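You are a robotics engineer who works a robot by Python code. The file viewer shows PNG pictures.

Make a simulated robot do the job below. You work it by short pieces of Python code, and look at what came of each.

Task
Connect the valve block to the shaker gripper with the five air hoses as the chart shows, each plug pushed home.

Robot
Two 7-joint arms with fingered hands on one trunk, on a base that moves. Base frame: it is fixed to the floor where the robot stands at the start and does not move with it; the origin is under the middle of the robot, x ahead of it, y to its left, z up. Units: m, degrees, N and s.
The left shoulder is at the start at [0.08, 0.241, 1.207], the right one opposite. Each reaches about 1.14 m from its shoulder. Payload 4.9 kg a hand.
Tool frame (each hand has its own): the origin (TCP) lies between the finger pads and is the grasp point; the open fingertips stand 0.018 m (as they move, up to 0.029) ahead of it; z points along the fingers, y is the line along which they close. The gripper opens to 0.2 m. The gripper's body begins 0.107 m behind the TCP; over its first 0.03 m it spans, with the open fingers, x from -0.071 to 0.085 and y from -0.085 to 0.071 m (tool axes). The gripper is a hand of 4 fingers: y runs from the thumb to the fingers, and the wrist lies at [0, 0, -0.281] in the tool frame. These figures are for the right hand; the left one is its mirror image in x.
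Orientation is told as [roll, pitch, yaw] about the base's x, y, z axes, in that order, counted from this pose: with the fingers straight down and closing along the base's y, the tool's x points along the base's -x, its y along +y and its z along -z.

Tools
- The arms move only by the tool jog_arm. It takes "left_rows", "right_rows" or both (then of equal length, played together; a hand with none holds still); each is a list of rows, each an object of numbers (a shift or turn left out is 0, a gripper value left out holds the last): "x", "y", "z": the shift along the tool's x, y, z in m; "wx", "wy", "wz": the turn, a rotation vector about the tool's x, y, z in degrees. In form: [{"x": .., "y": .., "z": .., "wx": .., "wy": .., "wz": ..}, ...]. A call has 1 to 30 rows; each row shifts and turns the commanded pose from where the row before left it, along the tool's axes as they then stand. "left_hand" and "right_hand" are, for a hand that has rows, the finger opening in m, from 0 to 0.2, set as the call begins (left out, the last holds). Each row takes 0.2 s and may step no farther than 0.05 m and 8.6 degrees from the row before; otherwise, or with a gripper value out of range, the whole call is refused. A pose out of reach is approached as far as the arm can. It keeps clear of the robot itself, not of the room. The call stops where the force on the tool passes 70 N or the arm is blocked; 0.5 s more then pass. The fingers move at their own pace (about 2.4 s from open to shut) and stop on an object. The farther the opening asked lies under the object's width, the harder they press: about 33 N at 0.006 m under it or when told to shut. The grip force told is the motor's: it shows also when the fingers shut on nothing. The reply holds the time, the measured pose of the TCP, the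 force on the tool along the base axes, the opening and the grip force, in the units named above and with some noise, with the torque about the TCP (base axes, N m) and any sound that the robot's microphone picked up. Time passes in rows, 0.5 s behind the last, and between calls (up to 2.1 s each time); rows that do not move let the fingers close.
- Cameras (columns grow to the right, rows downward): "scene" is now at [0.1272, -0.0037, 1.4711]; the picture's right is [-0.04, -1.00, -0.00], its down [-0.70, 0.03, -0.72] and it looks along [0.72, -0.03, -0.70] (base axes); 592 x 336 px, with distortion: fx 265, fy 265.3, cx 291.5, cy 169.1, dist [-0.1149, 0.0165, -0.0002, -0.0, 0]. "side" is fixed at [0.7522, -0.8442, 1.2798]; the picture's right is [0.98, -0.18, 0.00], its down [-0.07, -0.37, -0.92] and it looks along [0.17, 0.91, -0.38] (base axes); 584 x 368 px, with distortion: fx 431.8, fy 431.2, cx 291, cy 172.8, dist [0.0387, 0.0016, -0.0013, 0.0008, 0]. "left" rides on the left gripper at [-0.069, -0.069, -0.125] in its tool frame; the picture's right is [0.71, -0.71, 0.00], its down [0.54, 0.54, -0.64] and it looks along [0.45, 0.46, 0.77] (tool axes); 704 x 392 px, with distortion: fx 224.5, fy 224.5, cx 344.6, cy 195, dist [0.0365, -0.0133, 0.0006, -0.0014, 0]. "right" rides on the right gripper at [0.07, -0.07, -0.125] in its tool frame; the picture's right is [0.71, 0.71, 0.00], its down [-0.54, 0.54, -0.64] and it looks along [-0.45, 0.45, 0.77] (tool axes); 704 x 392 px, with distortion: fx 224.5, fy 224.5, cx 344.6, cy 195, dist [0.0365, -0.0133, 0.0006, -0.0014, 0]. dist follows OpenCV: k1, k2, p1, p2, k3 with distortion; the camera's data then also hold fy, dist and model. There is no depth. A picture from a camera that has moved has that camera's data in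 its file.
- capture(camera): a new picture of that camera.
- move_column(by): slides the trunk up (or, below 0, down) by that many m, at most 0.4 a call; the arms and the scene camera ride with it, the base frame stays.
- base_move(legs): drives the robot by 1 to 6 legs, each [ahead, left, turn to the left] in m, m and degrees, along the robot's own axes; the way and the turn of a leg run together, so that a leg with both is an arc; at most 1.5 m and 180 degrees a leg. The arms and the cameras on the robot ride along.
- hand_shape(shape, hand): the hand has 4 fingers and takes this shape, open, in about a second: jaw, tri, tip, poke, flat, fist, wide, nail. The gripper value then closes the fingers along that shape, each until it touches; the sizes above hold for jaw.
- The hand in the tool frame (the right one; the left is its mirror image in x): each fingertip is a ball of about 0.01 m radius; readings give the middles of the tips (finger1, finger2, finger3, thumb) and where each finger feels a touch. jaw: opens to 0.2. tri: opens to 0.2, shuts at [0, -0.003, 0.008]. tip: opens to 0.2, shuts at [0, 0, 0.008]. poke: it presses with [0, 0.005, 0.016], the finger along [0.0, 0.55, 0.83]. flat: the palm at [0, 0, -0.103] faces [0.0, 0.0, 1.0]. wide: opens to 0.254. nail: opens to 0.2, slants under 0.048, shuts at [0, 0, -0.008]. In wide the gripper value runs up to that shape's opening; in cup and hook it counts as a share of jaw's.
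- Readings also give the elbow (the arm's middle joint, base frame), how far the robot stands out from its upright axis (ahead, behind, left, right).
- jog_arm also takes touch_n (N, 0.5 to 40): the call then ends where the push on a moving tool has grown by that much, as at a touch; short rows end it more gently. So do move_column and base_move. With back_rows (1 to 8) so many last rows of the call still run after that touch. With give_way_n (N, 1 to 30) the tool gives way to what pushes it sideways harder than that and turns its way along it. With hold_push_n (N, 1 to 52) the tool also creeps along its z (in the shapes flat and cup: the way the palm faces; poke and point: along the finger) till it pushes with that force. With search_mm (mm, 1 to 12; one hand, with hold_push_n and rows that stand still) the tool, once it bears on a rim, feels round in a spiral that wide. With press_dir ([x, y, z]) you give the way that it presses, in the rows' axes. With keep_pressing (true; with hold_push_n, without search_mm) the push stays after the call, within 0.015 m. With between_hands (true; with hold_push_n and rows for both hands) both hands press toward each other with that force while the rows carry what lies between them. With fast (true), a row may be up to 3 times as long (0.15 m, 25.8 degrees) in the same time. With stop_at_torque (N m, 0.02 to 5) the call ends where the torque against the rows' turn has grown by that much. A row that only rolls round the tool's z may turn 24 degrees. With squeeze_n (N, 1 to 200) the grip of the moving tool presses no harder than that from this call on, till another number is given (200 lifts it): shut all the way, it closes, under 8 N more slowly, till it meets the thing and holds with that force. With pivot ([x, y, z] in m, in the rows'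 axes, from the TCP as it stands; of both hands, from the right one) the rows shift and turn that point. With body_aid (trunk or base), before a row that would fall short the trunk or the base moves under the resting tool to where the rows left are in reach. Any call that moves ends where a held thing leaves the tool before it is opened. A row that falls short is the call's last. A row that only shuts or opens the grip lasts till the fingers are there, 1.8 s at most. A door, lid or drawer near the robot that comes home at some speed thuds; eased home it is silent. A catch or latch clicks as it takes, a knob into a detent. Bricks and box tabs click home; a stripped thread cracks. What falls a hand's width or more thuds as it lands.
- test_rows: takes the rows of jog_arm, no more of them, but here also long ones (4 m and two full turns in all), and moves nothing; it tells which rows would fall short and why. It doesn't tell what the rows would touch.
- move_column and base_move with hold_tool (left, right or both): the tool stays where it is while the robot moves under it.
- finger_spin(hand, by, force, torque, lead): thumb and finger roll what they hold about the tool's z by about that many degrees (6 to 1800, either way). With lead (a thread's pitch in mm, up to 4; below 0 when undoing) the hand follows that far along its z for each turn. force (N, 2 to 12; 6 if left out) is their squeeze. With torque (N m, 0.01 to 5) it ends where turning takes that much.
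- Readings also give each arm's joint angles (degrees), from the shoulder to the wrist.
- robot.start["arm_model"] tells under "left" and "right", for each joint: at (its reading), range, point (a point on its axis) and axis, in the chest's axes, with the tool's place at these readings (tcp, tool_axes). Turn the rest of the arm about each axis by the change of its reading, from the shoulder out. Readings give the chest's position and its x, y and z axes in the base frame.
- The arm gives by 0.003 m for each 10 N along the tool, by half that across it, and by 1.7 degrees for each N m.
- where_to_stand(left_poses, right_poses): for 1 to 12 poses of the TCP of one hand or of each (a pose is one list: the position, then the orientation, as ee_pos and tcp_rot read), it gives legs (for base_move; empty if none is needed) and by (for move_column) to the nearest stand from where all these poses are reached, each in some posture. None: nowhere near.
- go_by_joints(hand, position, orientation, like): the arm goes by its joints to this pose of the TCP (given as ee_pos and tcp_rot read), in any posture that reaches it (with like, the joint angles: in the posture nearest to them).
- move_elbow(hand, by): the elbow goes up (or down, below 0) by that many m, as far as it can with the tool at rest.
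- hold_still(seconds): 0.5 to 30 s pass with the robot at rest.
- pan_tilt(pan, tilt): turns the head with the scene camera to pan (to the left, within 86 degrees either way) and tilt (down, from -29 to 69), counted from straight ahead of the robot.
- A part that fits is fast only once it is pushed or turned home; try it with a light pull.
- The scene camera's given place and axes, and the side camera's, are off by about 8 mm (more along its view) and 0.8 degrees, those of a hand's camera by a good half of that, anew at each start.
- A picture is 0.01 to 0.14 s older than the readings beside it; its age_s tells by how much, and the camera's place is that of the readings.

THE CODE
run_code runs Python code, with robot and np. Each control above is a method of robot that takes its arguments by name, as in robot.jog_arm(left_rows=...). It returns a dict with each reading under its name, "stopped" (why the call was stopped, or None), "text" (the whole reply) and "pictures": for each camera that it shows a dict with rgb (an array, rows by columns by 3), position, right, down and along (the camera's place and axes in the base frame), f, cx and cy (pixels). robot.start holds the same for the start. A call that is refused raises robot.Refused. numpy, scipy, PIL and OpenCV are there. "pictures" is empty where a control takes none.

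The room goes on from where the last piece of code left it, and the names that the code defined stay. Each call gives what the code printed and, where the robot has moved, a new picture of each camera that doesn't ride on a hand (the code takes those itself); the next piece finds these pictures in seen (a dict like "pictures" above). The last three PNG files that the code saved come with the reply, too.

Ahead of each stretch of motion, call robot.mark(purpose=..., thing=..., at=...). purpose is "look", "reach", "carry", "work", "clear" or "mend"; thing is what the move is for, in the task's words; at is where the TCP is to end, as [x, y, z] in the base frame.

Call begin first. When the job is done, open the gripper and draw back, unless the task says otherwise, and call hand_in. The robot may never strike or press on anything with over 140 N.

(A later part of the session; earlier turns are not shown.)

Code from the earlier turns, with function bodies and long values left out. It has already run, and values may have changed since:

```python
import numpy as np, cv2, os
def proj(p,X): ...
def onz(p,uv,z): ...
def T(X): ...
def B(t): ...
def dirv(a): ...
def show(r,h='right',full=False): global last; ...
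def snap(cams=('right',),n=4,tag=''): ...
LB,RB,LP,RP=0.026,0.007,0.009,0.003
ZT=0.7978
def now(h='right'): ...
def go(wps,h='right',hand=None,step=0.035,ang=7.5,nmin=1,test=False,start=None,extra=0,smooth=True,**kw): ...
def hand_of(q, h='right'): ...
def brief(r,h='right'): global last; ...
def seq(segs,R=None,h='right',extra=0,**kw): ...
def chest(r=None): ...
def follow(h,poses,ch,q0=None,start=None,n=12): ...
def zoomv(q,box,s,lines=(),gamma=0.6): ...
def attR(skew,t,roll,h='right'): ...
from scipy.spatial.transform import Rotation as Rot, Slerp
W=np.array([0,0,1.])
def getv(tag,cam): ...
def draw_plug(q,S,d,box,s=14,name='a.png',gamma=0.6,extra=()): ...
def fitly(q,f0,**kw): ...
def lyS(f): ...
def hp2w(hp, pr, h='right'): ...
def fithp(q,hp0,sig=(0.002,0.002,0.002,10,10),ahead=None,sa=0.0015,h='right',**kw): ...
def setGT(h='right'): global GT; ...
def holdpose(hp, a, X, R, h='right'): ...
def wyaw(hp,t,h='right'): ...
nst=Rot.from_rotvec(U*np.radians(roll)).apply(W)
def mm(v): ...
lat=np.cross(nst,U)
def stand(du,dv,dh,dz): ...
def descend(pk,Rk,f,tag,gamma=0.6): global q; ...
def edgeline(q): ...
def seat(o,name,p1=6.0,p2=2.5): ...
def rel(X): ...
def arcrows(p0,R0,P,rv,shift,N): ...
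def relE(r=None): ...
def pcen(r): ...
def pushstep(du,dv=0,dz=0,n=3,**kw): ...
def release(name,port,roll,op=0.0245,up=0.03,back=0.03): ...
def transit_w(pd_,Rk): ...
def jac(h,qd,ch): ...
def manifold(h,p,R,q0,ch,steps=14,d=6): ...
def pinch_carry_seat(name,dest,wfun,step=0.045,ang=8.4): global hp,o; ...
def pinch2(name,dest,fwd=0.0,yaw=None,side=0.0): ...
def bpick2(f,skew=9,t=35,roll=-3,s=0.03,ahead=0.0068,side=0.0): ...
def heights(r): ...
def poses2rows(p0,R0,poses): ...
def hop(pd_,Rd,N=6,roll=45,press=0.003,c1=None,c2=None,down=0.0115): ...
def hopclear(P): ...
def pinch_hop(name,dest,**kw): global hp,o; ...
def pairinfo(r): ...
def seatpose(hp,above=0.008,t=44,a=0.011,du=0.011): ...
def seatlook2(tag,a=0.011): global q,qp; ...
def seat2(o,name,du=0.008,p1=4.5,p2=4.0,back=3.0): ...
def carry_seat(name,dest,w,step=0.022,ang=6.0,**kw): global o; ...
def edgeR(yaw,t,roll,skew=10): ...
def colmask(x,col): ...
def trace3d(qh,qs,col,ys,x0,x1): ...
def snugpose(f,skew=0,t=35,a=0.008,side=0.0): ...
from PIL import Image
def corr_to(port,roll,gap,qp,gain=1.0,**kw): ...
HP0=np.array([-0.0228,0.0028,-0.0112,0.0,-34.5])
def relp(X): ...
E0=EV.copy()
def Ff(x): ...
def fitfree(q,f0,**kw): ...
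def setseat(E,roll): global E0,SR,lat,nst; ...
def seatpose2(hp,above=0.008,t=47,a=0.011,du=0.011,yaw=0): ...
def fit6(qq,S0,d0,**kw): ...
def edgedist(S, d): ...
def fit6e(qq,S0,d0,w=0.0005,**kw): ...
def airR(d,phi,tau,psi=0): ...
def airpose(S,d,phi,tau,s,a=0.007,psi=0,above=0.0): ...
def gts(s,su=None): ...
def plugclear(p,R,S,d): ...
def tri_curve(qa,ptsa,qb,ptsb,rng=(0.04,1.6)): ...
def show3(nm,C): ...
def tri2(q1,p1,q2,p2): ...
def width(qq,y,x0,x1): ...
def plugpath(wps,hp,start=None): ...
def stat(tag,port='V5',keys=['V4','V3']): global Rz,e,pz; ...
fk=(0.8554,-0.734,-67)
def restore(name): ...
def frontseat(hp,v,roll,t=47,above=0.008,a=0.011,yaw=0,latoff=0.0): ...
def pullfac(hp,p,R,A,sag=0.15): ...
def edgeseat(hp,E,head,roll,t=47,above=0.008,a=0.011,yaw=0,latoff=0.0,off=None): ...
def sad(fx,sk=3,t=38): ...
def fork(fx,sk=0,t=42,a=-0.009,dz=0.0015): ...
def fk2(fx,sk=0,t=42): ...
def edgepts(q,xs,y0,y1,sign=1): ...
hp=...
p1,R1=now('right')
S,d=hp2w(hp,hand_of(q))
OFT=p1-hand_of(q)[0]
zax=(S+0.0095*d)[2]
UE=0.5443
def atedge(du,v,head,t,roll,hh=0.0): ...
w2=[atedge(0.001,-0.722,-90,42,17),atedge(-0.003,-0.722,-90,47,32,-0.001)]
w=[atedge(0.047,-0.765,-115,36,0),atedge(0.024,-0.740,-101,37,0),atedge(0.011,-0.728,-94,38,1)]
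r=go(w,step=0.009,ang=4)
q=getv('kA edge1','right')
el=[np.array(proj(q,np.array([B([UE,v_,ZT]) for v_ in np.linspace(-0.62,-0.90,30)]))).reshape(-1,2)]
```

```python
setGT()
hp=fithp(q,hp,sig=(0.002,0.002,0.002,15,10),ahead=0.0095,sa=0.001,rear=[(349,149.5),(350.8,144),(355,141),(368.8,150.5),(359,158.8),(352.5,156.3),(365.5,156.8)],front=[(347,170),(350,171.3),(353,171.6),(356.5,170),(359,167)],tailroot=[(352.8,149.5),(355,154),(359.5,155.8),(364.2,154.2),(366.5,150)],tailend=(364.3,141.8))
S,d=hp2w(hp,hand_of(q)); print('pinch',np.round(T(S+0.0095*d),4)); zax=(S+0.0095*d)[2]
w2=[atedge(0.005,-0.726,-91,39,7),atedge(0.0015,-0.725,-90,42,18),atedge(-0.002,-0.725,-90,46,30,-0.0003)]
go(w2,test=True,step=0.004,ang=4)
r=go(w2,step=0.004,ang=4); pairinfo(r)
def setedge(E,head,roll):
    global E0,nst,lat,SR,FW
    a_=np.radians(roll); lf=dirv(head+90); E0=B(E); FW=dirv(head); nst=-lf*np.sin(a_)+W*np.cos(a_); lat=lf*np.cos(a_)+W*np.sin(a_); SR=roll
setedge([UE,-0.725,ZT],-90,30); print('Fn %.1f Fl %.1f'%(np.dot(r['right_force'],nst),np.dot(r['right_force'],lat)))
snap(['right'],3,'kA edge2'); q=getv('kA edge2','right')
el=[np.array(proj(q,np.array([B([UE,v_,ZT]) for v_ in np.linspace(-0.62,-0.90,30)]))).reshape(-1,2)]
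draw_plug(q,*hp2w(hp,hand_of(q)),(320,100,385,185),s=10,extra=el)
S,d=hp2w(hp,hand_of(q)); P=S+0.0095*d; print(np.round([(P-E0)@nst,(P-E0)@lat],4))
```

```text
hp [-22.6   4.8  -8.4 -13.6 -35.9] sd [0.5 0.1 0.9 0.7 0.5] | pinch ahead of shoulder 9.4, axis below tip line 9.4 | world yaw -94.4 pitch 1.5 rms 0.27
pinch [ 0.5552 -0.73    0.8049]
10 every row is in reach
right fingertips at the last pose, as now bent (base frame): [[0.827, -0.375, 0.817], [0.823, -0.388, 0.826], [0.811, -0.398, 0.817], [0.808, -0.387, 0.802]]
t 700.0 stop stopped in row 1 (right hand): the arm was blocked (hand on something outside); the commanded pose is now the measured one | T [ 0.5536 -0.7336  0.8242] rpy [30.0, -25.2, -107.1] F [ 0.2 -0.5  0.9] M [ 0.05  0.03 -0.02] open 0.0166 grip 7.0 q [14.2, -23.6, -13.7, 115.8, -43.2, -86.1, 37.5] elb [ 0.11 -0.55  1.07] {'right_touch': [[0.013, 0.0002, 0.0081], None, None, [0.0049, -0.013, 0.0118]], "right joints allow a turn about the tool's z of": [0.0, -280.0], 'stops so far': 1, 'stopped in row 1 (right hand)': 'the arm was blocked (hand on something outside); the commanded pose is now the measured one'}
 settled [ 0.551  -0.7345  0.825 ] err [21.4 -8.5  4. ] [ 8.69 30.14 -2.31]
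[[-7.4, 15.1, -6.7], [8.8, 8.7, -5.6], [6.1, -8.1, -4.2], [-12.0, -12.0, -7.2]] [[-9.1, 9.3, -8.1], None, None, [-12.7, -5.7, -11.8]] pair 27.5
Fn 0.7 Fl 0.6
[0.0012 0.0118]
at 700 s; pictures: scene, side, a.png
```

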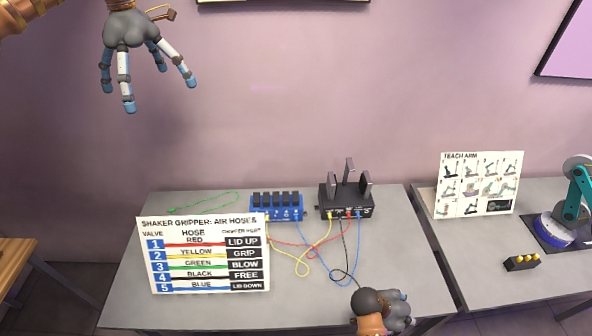

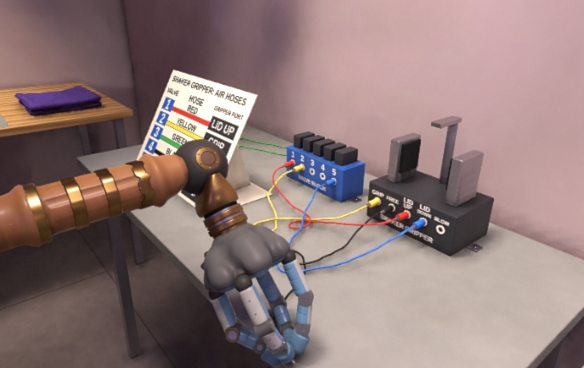

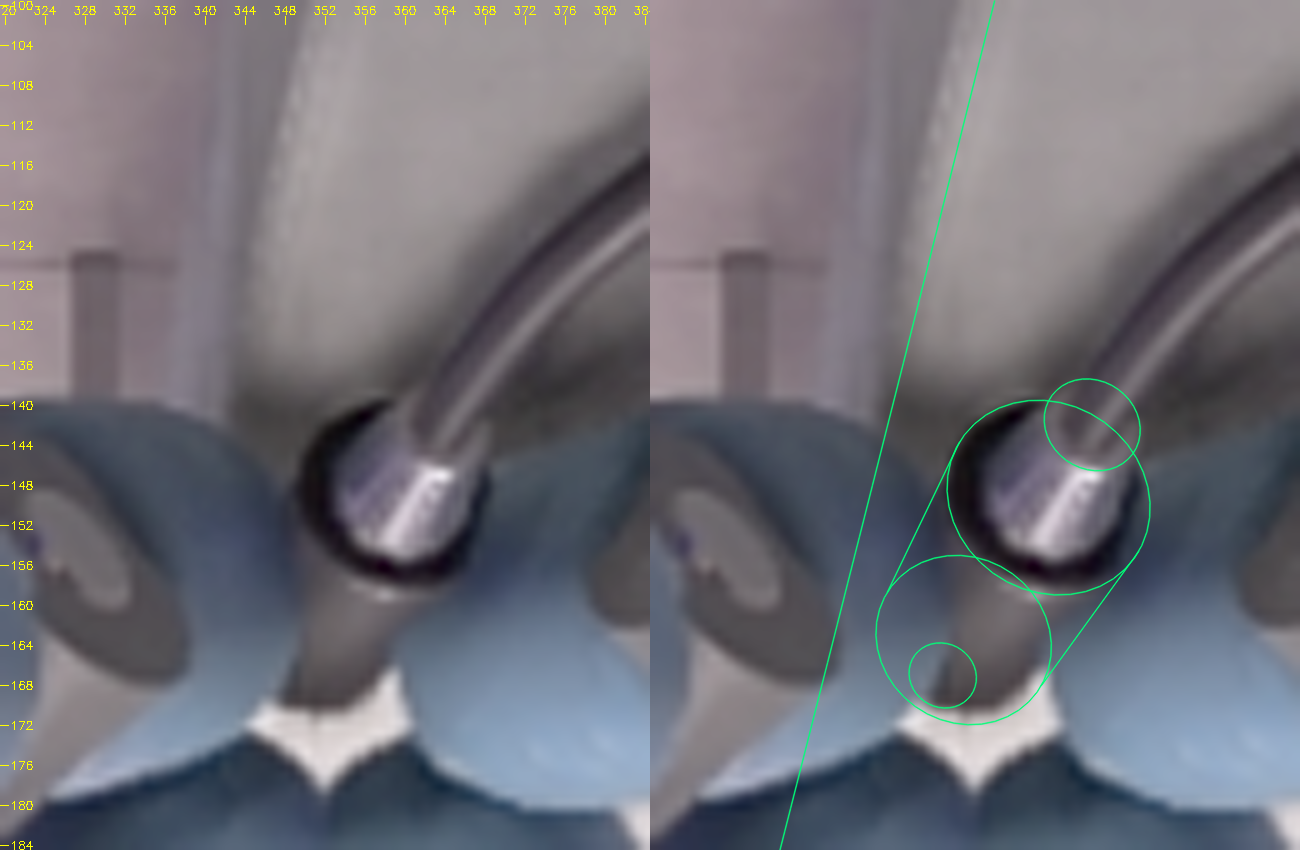

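```python
ch0=chest(last); print(ch0)
def foredist(qd_,ch):
    p_,R_,pts,axs=fk('right',np.array(qd_,float),ch); el_,wr=pts[3],pts[5]; c=ch[0][:2]
    t=np.linspace(0,1,30)[:,None]; P=el_+t*(wr-el_); return round(np.linalg.norm(P[:,:2]-c,axis=1).min(),3),np.round(el_,2),np.round(wr,2)
print(foredist(last['right_joint angles'] if 'right_joint angles' in last else [14.2,-23.6,-13.7,115.8,-43.2,-86.1,37.5],ch0))
print([k for k in last.keys()])
for db,dl in ((0,0),(0.12,0),(0.10,0.08),(0.15,0.08),(0.05,0.15)):
    ch=(ch0[0]-db*ch0[1][:,0]+dl*ch0[1][:,1],ch0[1])
    out=follow('right',w2,ch); o_=out[-1]; print(db,dl,o_[:3],foredist(o_[2],ch))
```

```text
(array([ 0.3196, -0.2315,  1.4917]), array([[ 0.878 , -0.4786,  0.0023],
       [ 0.4786,  0.878 ,  0.0026],
       [-0.0032, -0.0012,  1.    ]]))
(np.float64(0.198), array([ 0.36, -0.43,  1.07]), array([ 0.73, -0.24,  1.05]))
['stopped', 'text', 'time_s', 'left_ee_pos', 'left_tcp_rot', 'left_force', 'left_moment', 'left_opening', 'left_gripper_force', 'left_shape', 'left_fingertips', 'left_joint angles', 'left_elbow', 'right_ee_pos', 'right_tcp_rot', 'right_force', 'right_moment', 'right_opening', 'right_gripper_force', 'right_shape', 'right_fingertips', 'right_touch', 'right_joint angles', 'right_elbow', "right joints allow a turn about the tool's z of", 'trunk travel left (down, up)', 'robot x, y, heading', 'stands out', 'chest position', 'chest axes', 'head pan, tilt', 'stops so far', 'stopped in row 1 (right hand)', 'pictures']
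0 0 (np.float64(0.2), 28, [10, -38, -12, 112, -68, -56, 76]) (np.float64(0.184), array([ 0.27, -0.48,  1.11]), array([ 0.6 , -0.28,  0.97]))
0.12 0 (np.float64(0.2), 40, [12, -23, -16, 104, -63, -61, 70]) (np.float64(0.196), array([ 0.26, -0.49,  1.07]), array([ 0.6 , -0.27,  0.97]))
0.1 0.08 (np.float64(0.0), 38, [17, -25, -8, 107, -58, -50, 63]) (np.float64(0.2), array([ 0.22, -0.41,  1.07]), array([ 0.6 , -0.27,  0.97]))
0.15 0.08 (np.float64(0.2), 42, [17, -19, -10, 102, -57, -53, 62]) (np.float64(0.205), array([ 0.22, -0.42,  1.06]), array([ 0.6 , -0.27,  0.97]))
0.05 0.15 (np.float64(0.0), 35, [23, -29, -1, 109, -50, -39, 53]) (np.float64(0.192), array([ 0.21, -0.32,  1.08]), array([ 0.6 , -0.27,  0.97]))
at 700 s; pictures: none, as the robot has not moved
```

```python
r=robot.move_elbow(hand='right',by=0.05); show(r,'right'); pairinfo(r)
snap(['right'],3,'kA edge3'); q=getv('kA edge3','right')
el=[np.array(proj(q,np.array([B([UE,v_,ZT]) for v_ in np.linspace(-0.62,-0.90,30)]))).reshape(-1,2)]
draw_plug(q,*hp2w(hp,hand_of(q)),(320,100,385,185),s=10,extra=el)
go(w2,test=True,step=0.004,ang=4)
```

```text
t 704.7 stop None | T [ 0.5536 -0.734   0.8241] rpy [30.0, -25.1, -107.1] F [-0.8  1.   1.1] M [-0.02 -0.01 -0.02] open 0.0153 grip 6.9 q [-77.8, -36.4, 37.9, 115.8, -10.4, -108.0, 79.1] elb [ 0.22 -0.84  1.11] {'right_touch': [[0.0111, 0.0015, 0.0079], None, None, [0.0026, -0.0103, 0.0081]], 'stops so far': 1}
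[[-5.9, 13.2, -5.8], [7.1, 6.7, -4.7], [4.8, -7.9, -3.6], [-11.0, -9.8, -7.1]] [[-6.8, 8.9, -7.9], None, None, [-9.1, -5.4, -8.1]] pair 23.6
10 every row is in reach
right fingertips at the last pose, as now bent (base frame): [[0.824, -0.375, 0.819], [0.82, -0.387, 0.826], [0.81, -0.394, 0.818], [0.809, -0.386, 0.804]]
at 705 s; pictures: scene, side, a.png
```

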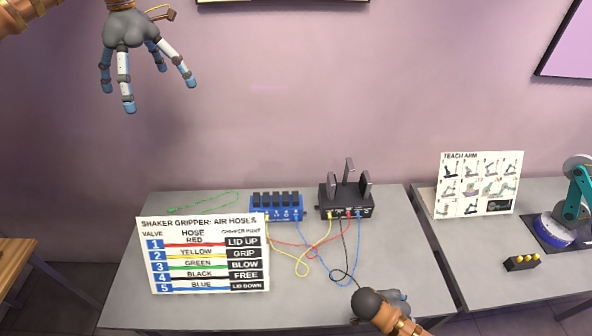

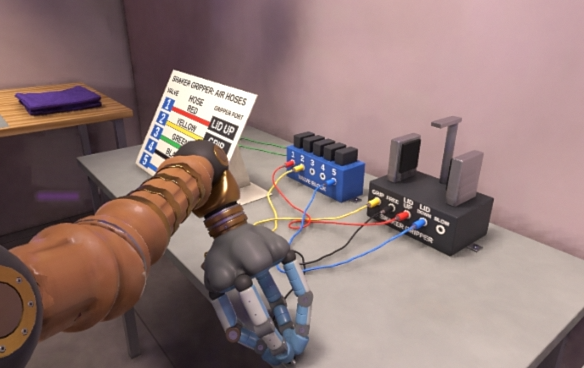

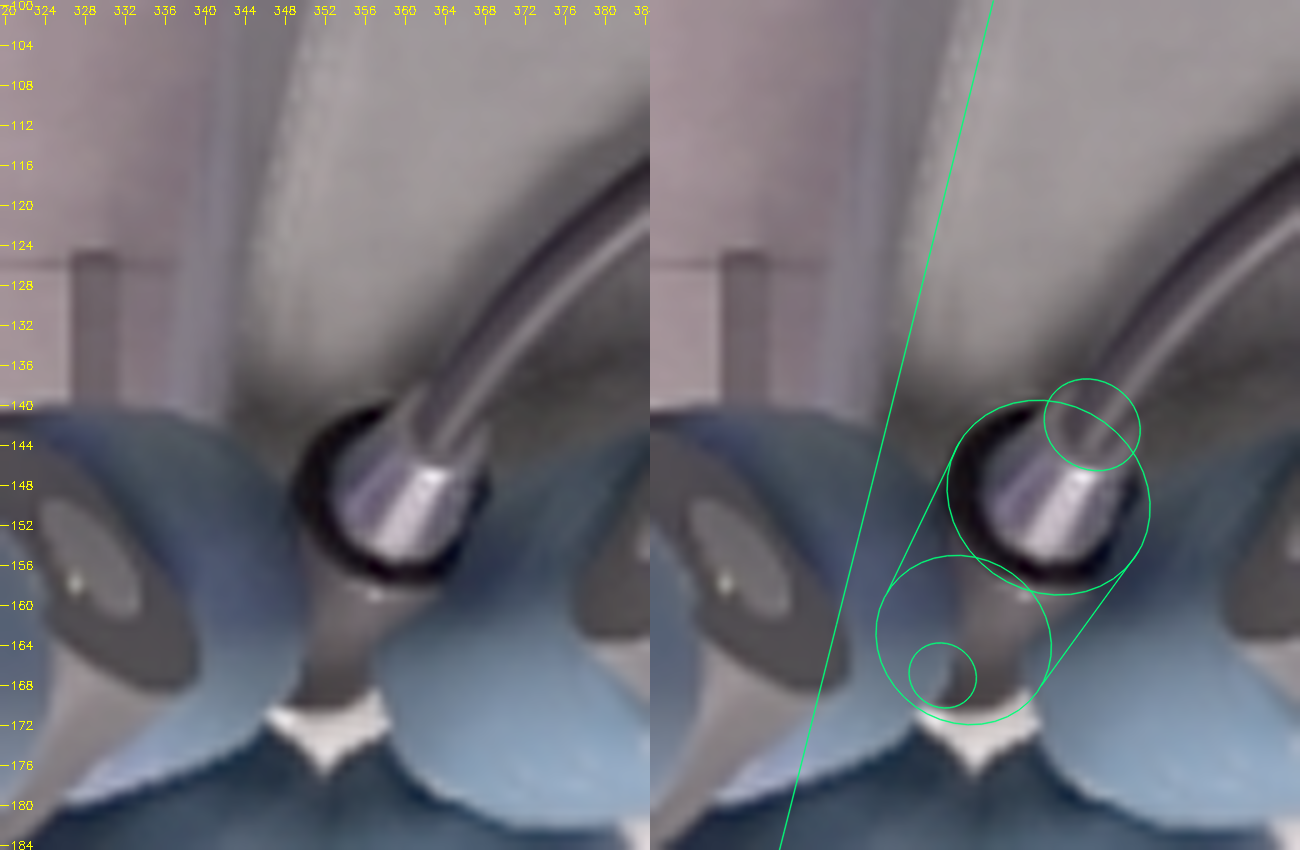

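```python
setGT()
hp=fithp(q,hp,sig=(0.001,0.002,0.001,15,10),rear=[(348.7,149),(350.8,143.3),(355,140.3),(368.8,150),(359,158.3),(352.5,156),(364.5,156.8)],front=[(348,169.7),(350,170.5),(353,170.6),(356.5,169.5)],tailroot=[(352.6,149),(355,153.7),(359.5,155.5),(364.2,154),(366.5,149.5)],tailend=(364,141.6))
S,d=hp2w(hp,hand_of(q)); print('pinch',np.round(T(S+0.0095*d),4)); zax=(S+0.0095*d)[2]
def edge_u(q,ys=range(20,132,8),x0=None):
    g=q['rgb'].astype(float).mean(2); out=[]
    L=np.array(proj(q,np.array([B([UE,v_,ZT]) for v_ in np.linspace(-0.60,-0.80,200)]))).reshape(-1,2); L=L[np.isfinite(L).all(1)]; L=L[np.argsort(L[:,1])]
    for y in ys:
        xc=int(round(np.interp(y,L[:,1],L[:,0]))); row=g[y-1:y+2].mean(0); d=row[2:]-row[:-2]; i=xc-8+np.argmax(d[xc-8:xc+6]); sub=0.5*(d[i-1]-d[i+1])/(d[i-1]-2*d[i]+d[i+1])
        out.append(T(onz(q,(i+1+sub,y),ZT))[0])
    return np.round(out,4)
print(edge_u(q))
w3=[atedge(0.007,-0.728,-92,40,8),atedge(0.004,-0.727,-90,44,20)]
p1,R1=now('right')
r=go(w3,step=0.004,ang=4,hold_push_n=2,press_dir=(R1.T@(-W)).tolist()); pairinfo(r)
snap(['right'],3,'kA edge4'); q=getv('kA edge4','right')
el=[np.array(proj(q,np.array([B([UE,v_,ZT]) for v_ in np.linspace(-0.62,-0.90,30)]))).reshape(-1,2)]
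draw_plug(q,*hp2w(hp,hand_of(q)),(320,100,385,185),s=10,extra=el)
S,d=hp2w(hp,hand_of(q)); print('pinch',np.round(T(S+0.0095*d),4))
```

```text
hp [-22.9   4.7  -8.5 -13.2 -36.8] sd [0.7 0.1 1.2 1.  0.5] | pinch ahead of shoulder 10.6, axis below tip line 10.4 | world yaw -93.9 pitch 0.6 rms 0.28
pinch [ 0.5539 -0.7312  0.8042]
[0.5426 0.5426 0.5426 0.5426 0.5426 0.5426 0.5426 0.5425 0.5428 0.5426 0.5426 0.5426 0.5428 0.5429]
t 706.5 stop None | T [ 0.5399 -0.7283  0.8224] rpy [49.0, -14.6, -111.0] F [0.6 1.3 3.3] M [ 0.02 -0.09  0.01] open 0.0142 grip 8.9 q [-76.3, -40.6, 23.0, 115.6, -29.7, -102.0, 98.2] elb [ 0.2  -0.86  1.13] {'right_touch': [[0.0107, 0.0023, 0.0075], None, None, [0.002, -0.009, 0.0091]], "right joints allow a turn about the tool's z of": [90.0, -290.0], 'stops so far': 1}
 settled [ 0.5397 -0.727   0.8235] err [1.1 1.8 0.5] [ 0.24 -0.07 -0.07]
[[-5.2, 14.1, -5.8], [7.6, 7.7, -5.5], [4.8, -7.9, -3.6], [-9.6, -9.5, -6.5]] [[-5.9, 9.2, -7.5], None, None, [-7.8, -4.9, -9.1]] pair 24.0
pinch [ 0.5494 -0.7251  0.8047]
at 706 s; pictures: scene, side, a.png
```

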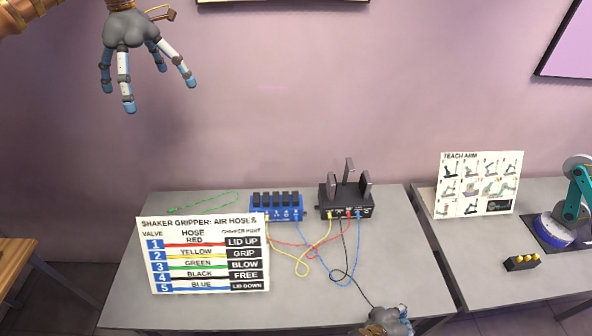

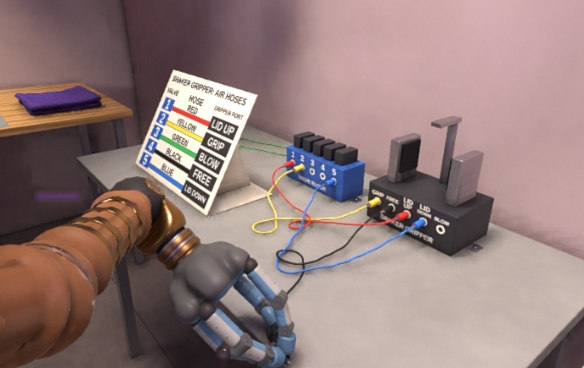

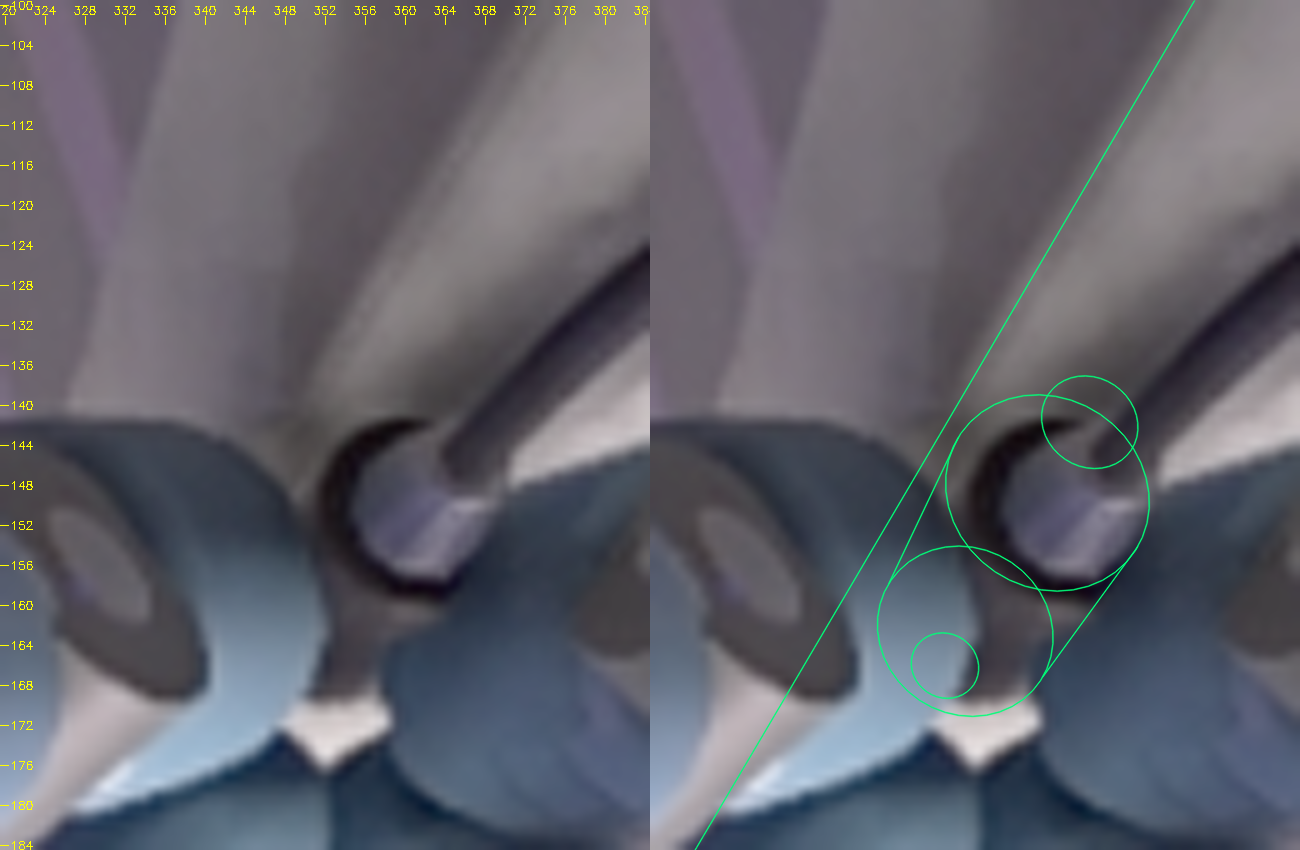

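```python
UE=0.5426
p1,R1=now('right')
r=seq([((-5,0,0),3)],hold_push_n=2,press_dir=(R1.T@(-W)).tolist(),extra=1); pairinfo(r)
snap(['right'],3,'kA edge5'); q=getv('kA edge5','right'); setGT()
print(edge_u(q))
Image.fromarray(zoomv(q,(325,115,385,185),13,lines=[np.array(proj(q,np.array([B([UE,v_,ZT]) for v_ in np.linspace(-0.66,-0.80,30)]))).reshape(-1,2)])).save('a.png')
```

```text
t 707.8 T [ 0.5347 -0.7277  0.8241] [49.0, -14.5, -111.0] F [0.8 1.  5. ] M [-0.   -0.07  0.01] open 0.0121 grip 3.5 stop None heard None
   touch [[10.8, 2.7, 11.4], None, None, None] tips [[14.2, 5.7, 7.3], [-1.6, 12.4, 6.0], [-10.2, -1.4, 6.3], [0.1, -13.5, 6.5]]
   > stops so far: 1
[[-6.0, 14.1, -7.3], [9.9, 7.6, -6.0], [6.2, -8.2, -6.3], [-9.6, -9.5, -6.5]] [[-5.7, 9.5, -11.4], None, None, None] pair 23.8
[0.5429 0.5452 0.5429 0.5428 0.5447 0.5425 0.5426 0.5426 0.5426 0.5425 0.5425 0.5426 0.5425 0.5425]
at 708 s; pictures: scene, side, a.png
```

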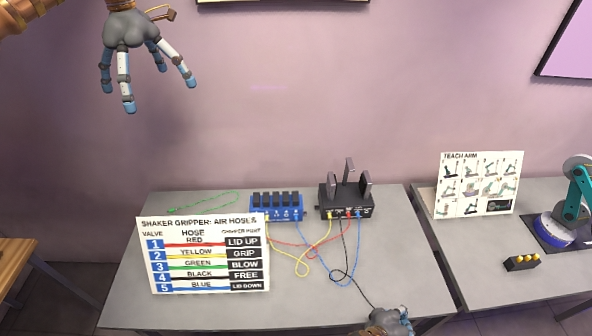

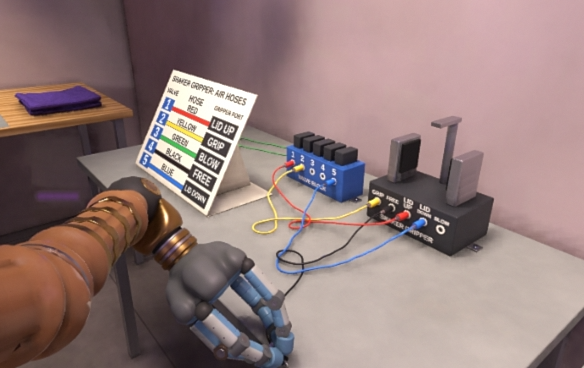

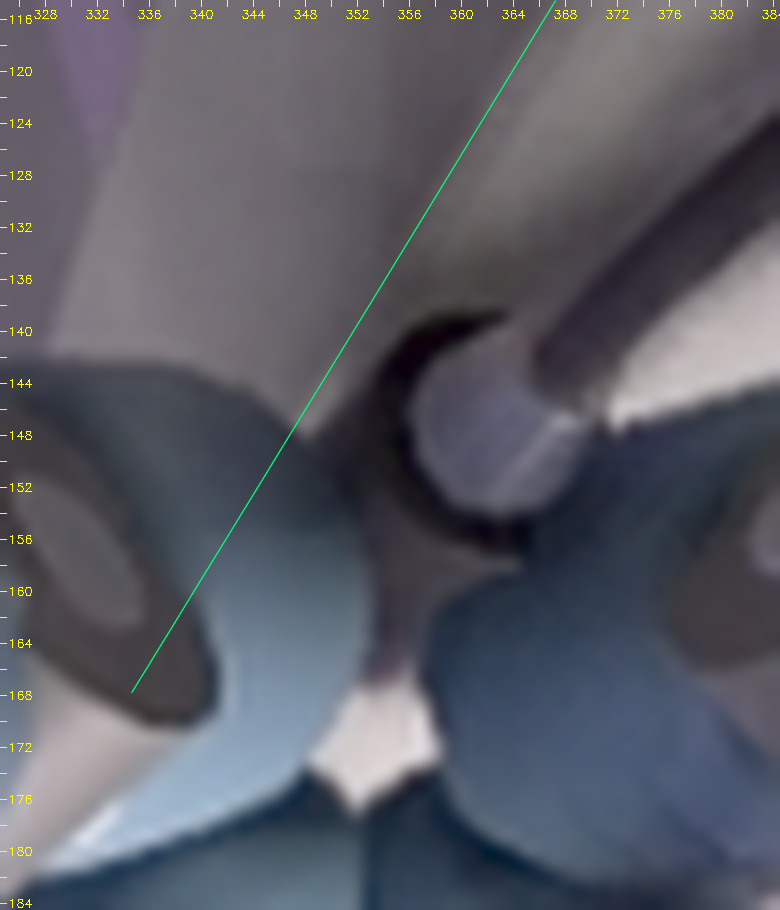

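```python
import time, inspect
from PIL import Image
o=snap(('right','scene','side'),tag='ctx resume')
q=o['right']
Image.fromarray(q['rgb']).resize((1408,784),Image.LANCZOS).save('a.png')
Image.fromarray(o['scene']['rgb']).resize((1184,672),Image.LANCZOS).save('b.png')
Image.fromarray(o['side']['rgb']).resize((1168,736),Image.LANCZOS).save('c.png')
```

```text
at 708 s; pictures: a.png, b.png, c.png
```

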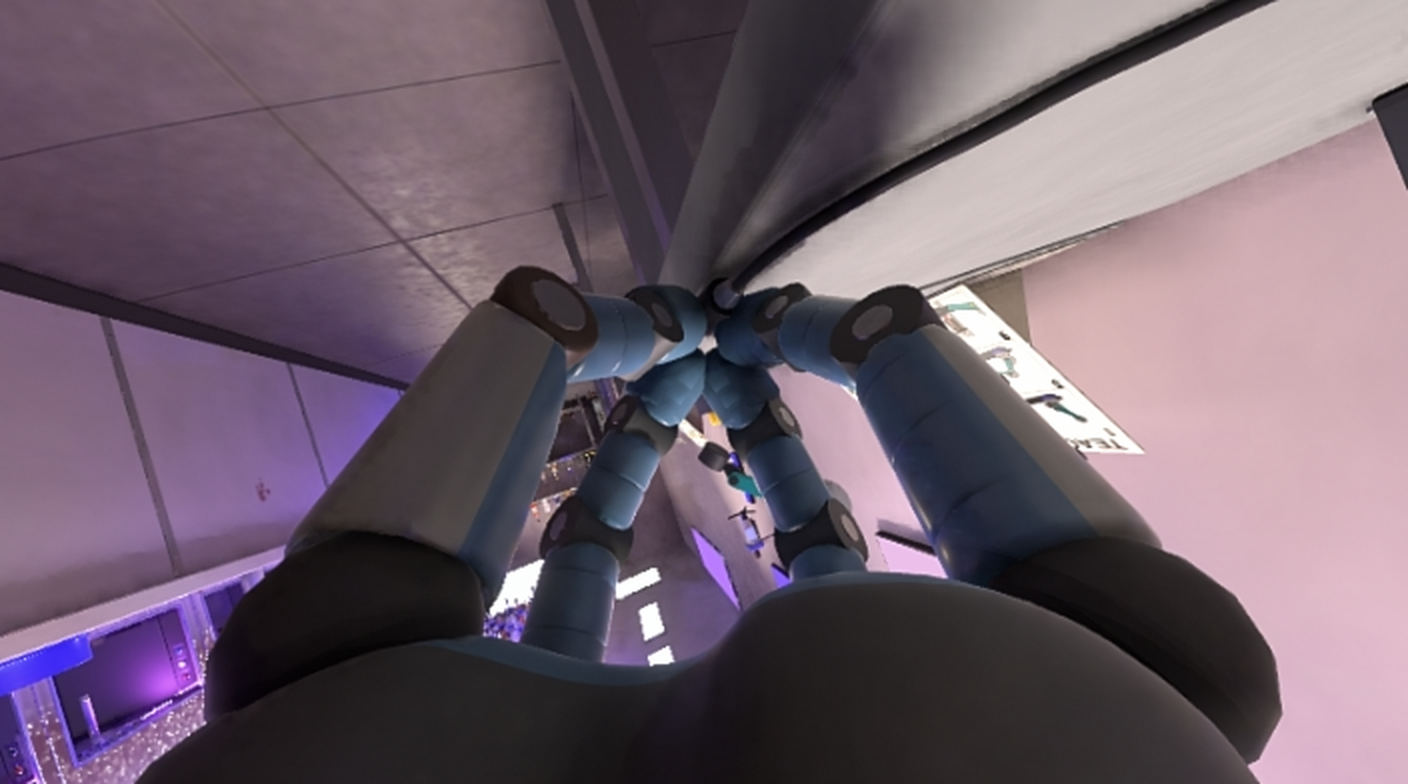

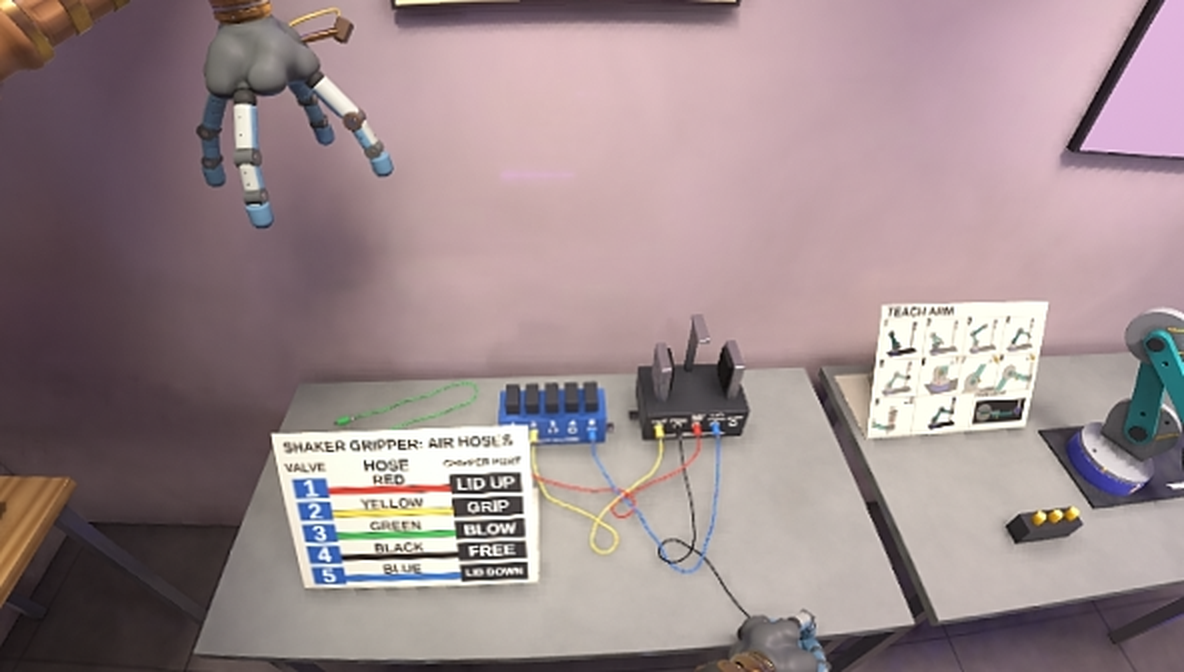

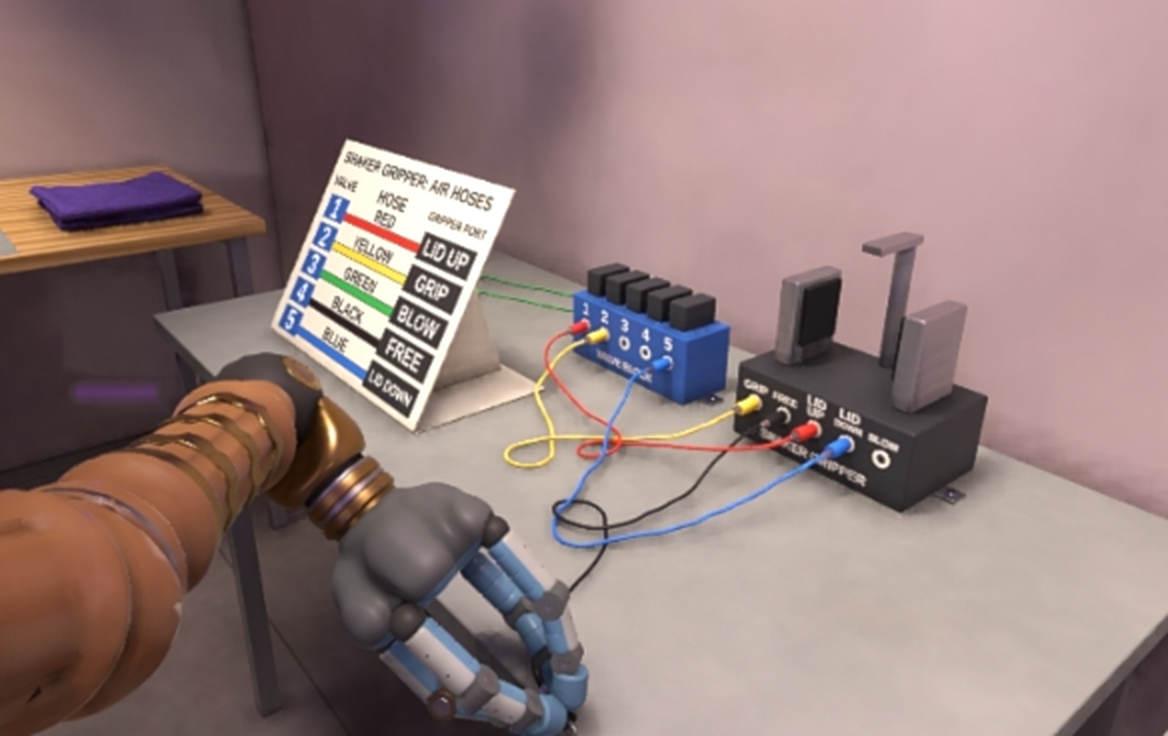

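```python
Image.fromarray(zoomv(q,(330,120,394,184),14)).save('a.png')
pairinfo(last)
p,R=now(); print(T(p)); tp=np.array(last['right_fingertips']); print([np.round(T(p+R@t),4) for t in tp]); print(hp,zax,UE,OFT)
print(edge_u(q))
```

```text
[[-6.0, 14.1, -7.3], [9.9, 7.6, -6.0], [6.2, -8.2, -6.3], [-9.6, -9.5, -6.5]] [[-5.7, 9.5, -11.4], None, None, None] pair 23.8
[ 0.5347 -0.7276  0.8251]
[array([ 0.5511, -0.7258,  0.8211]), array([ 0.5429, -0.7373,  0.8308]), array([ 0.5288, -0.7378,  0.8227]), array([ 0.5295, -0.727 ,  0.8111])]
[ -0.0229   0.0047  -0.0085 -13.1712 -36.8434] 0.804225978385318 0.5426 [0. 0. 0.]
[0.5437 0.5445 0.5436 0.5456 0.5437 0.5457 0.5414 0.5463 0.5459 0.5459 0.5458 0.546  0.5459 0.5458]
at 708 s; pictures: a.png
```

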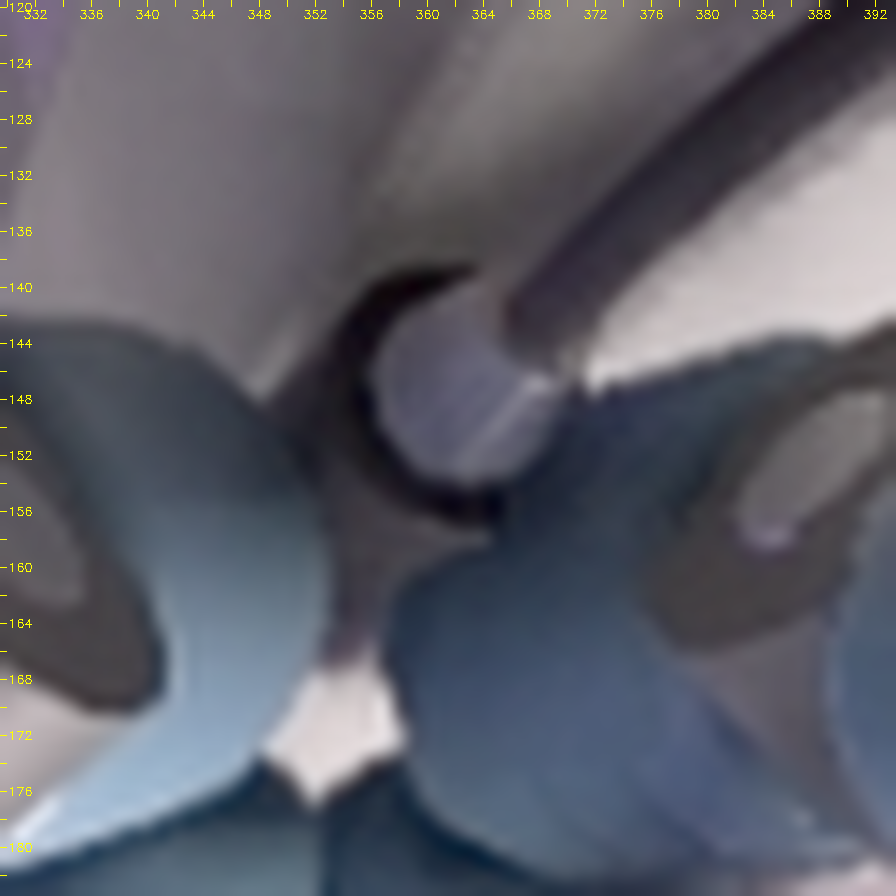

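```python
kw=dict(rear=[(354.0,147),(355.3,142.3),(359,139),(362,138.5),(355,152),(358,155.3),(363,157)],tailroot=[(356.2,147),(358.3,142.3),(358,151.5),(363,154),(367,152.3)],front=[(353,167),(355.3,166.3)],tailend=(367.8,143.5))
f=fitfree(q,(0.547,-0.725,-95),**kw)
f2=fitly(q,f,**kw)
S,d=lyS(f2); draw_plug(q,S,d,(335,125,385,180),s=12)
print('shoulder',T(S),'front',T(S+LB*d))
for t in tp:
    X=p+R@t; w=X-S; print('tip along %.1f left %.1f up %.1f'%(1000*w@d,1000*w@dirv(f2[2]+90),1000*w[2]), 'dist to axis %.1f'%(1000*np.linalg.norm(w-(w@d)*d)))
print(last['right_joints'] if 'right_joints' in last else last.keys())
```

```text
[ 0.5509 -0.7246] yaw -95.9 pitch 0.0 [-0.64 -0.47 -0.11 -0.12 -0.47 -0.76 -1.28 -1.07 -1.05  0.35  0.43 -0.18 -1.03 -1.74  1.72 -1.2 ]
fit [  0.5525  -0.7238 -88.9166] res [-0.5  -0.39 -0.39 -0.72 -0.33 -0.55 -0.97  0.72 -0.4   0.52  0.38  0.05 -0.68 -1.68  0.37 -1.17]
shoulder [ 0.5522 -0.7108  0.8048] front [ 0.5527 -0.7368  0.8048]
tip along 15.0 left -1.4 up 16.3 dist to axis 16.4
tip along 26.4 left -9.9 up 26.0 dist to axis 27.8
tip along 26.6 left -24.0 up 17.9 dist to axis 29.9
tip along 15.8 left -23.0 up 6.3 dist to axis 23.8
dict_keys(['stopped', 'text', 'time_s', 'left_ee_pos', 'left_tcp_rot', 'left_force', 'left_moment', 'left_opening', 'left_gripper_force', 'left_shape', 'left_fingertips', 'left_joint angles', 'left_elbow', 'right_ee_pos', 'right_tcp_rot', 'right_force', 'right_moment', 'right_opening', 'right_gripper_force', 'right_shape', 'right_fingertips', 'right_touch', 'right_joint angles', 'right_elbow', "right joints allow a turn about the tool's z of", 'trunk travel left (down, up)', 'robot x, y, heading', 'stands out', 'chest position', 'chest axes', 'head pan, tilt', 'stops so far', 'pictures'])
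at 708 s; pictures: a.png
```

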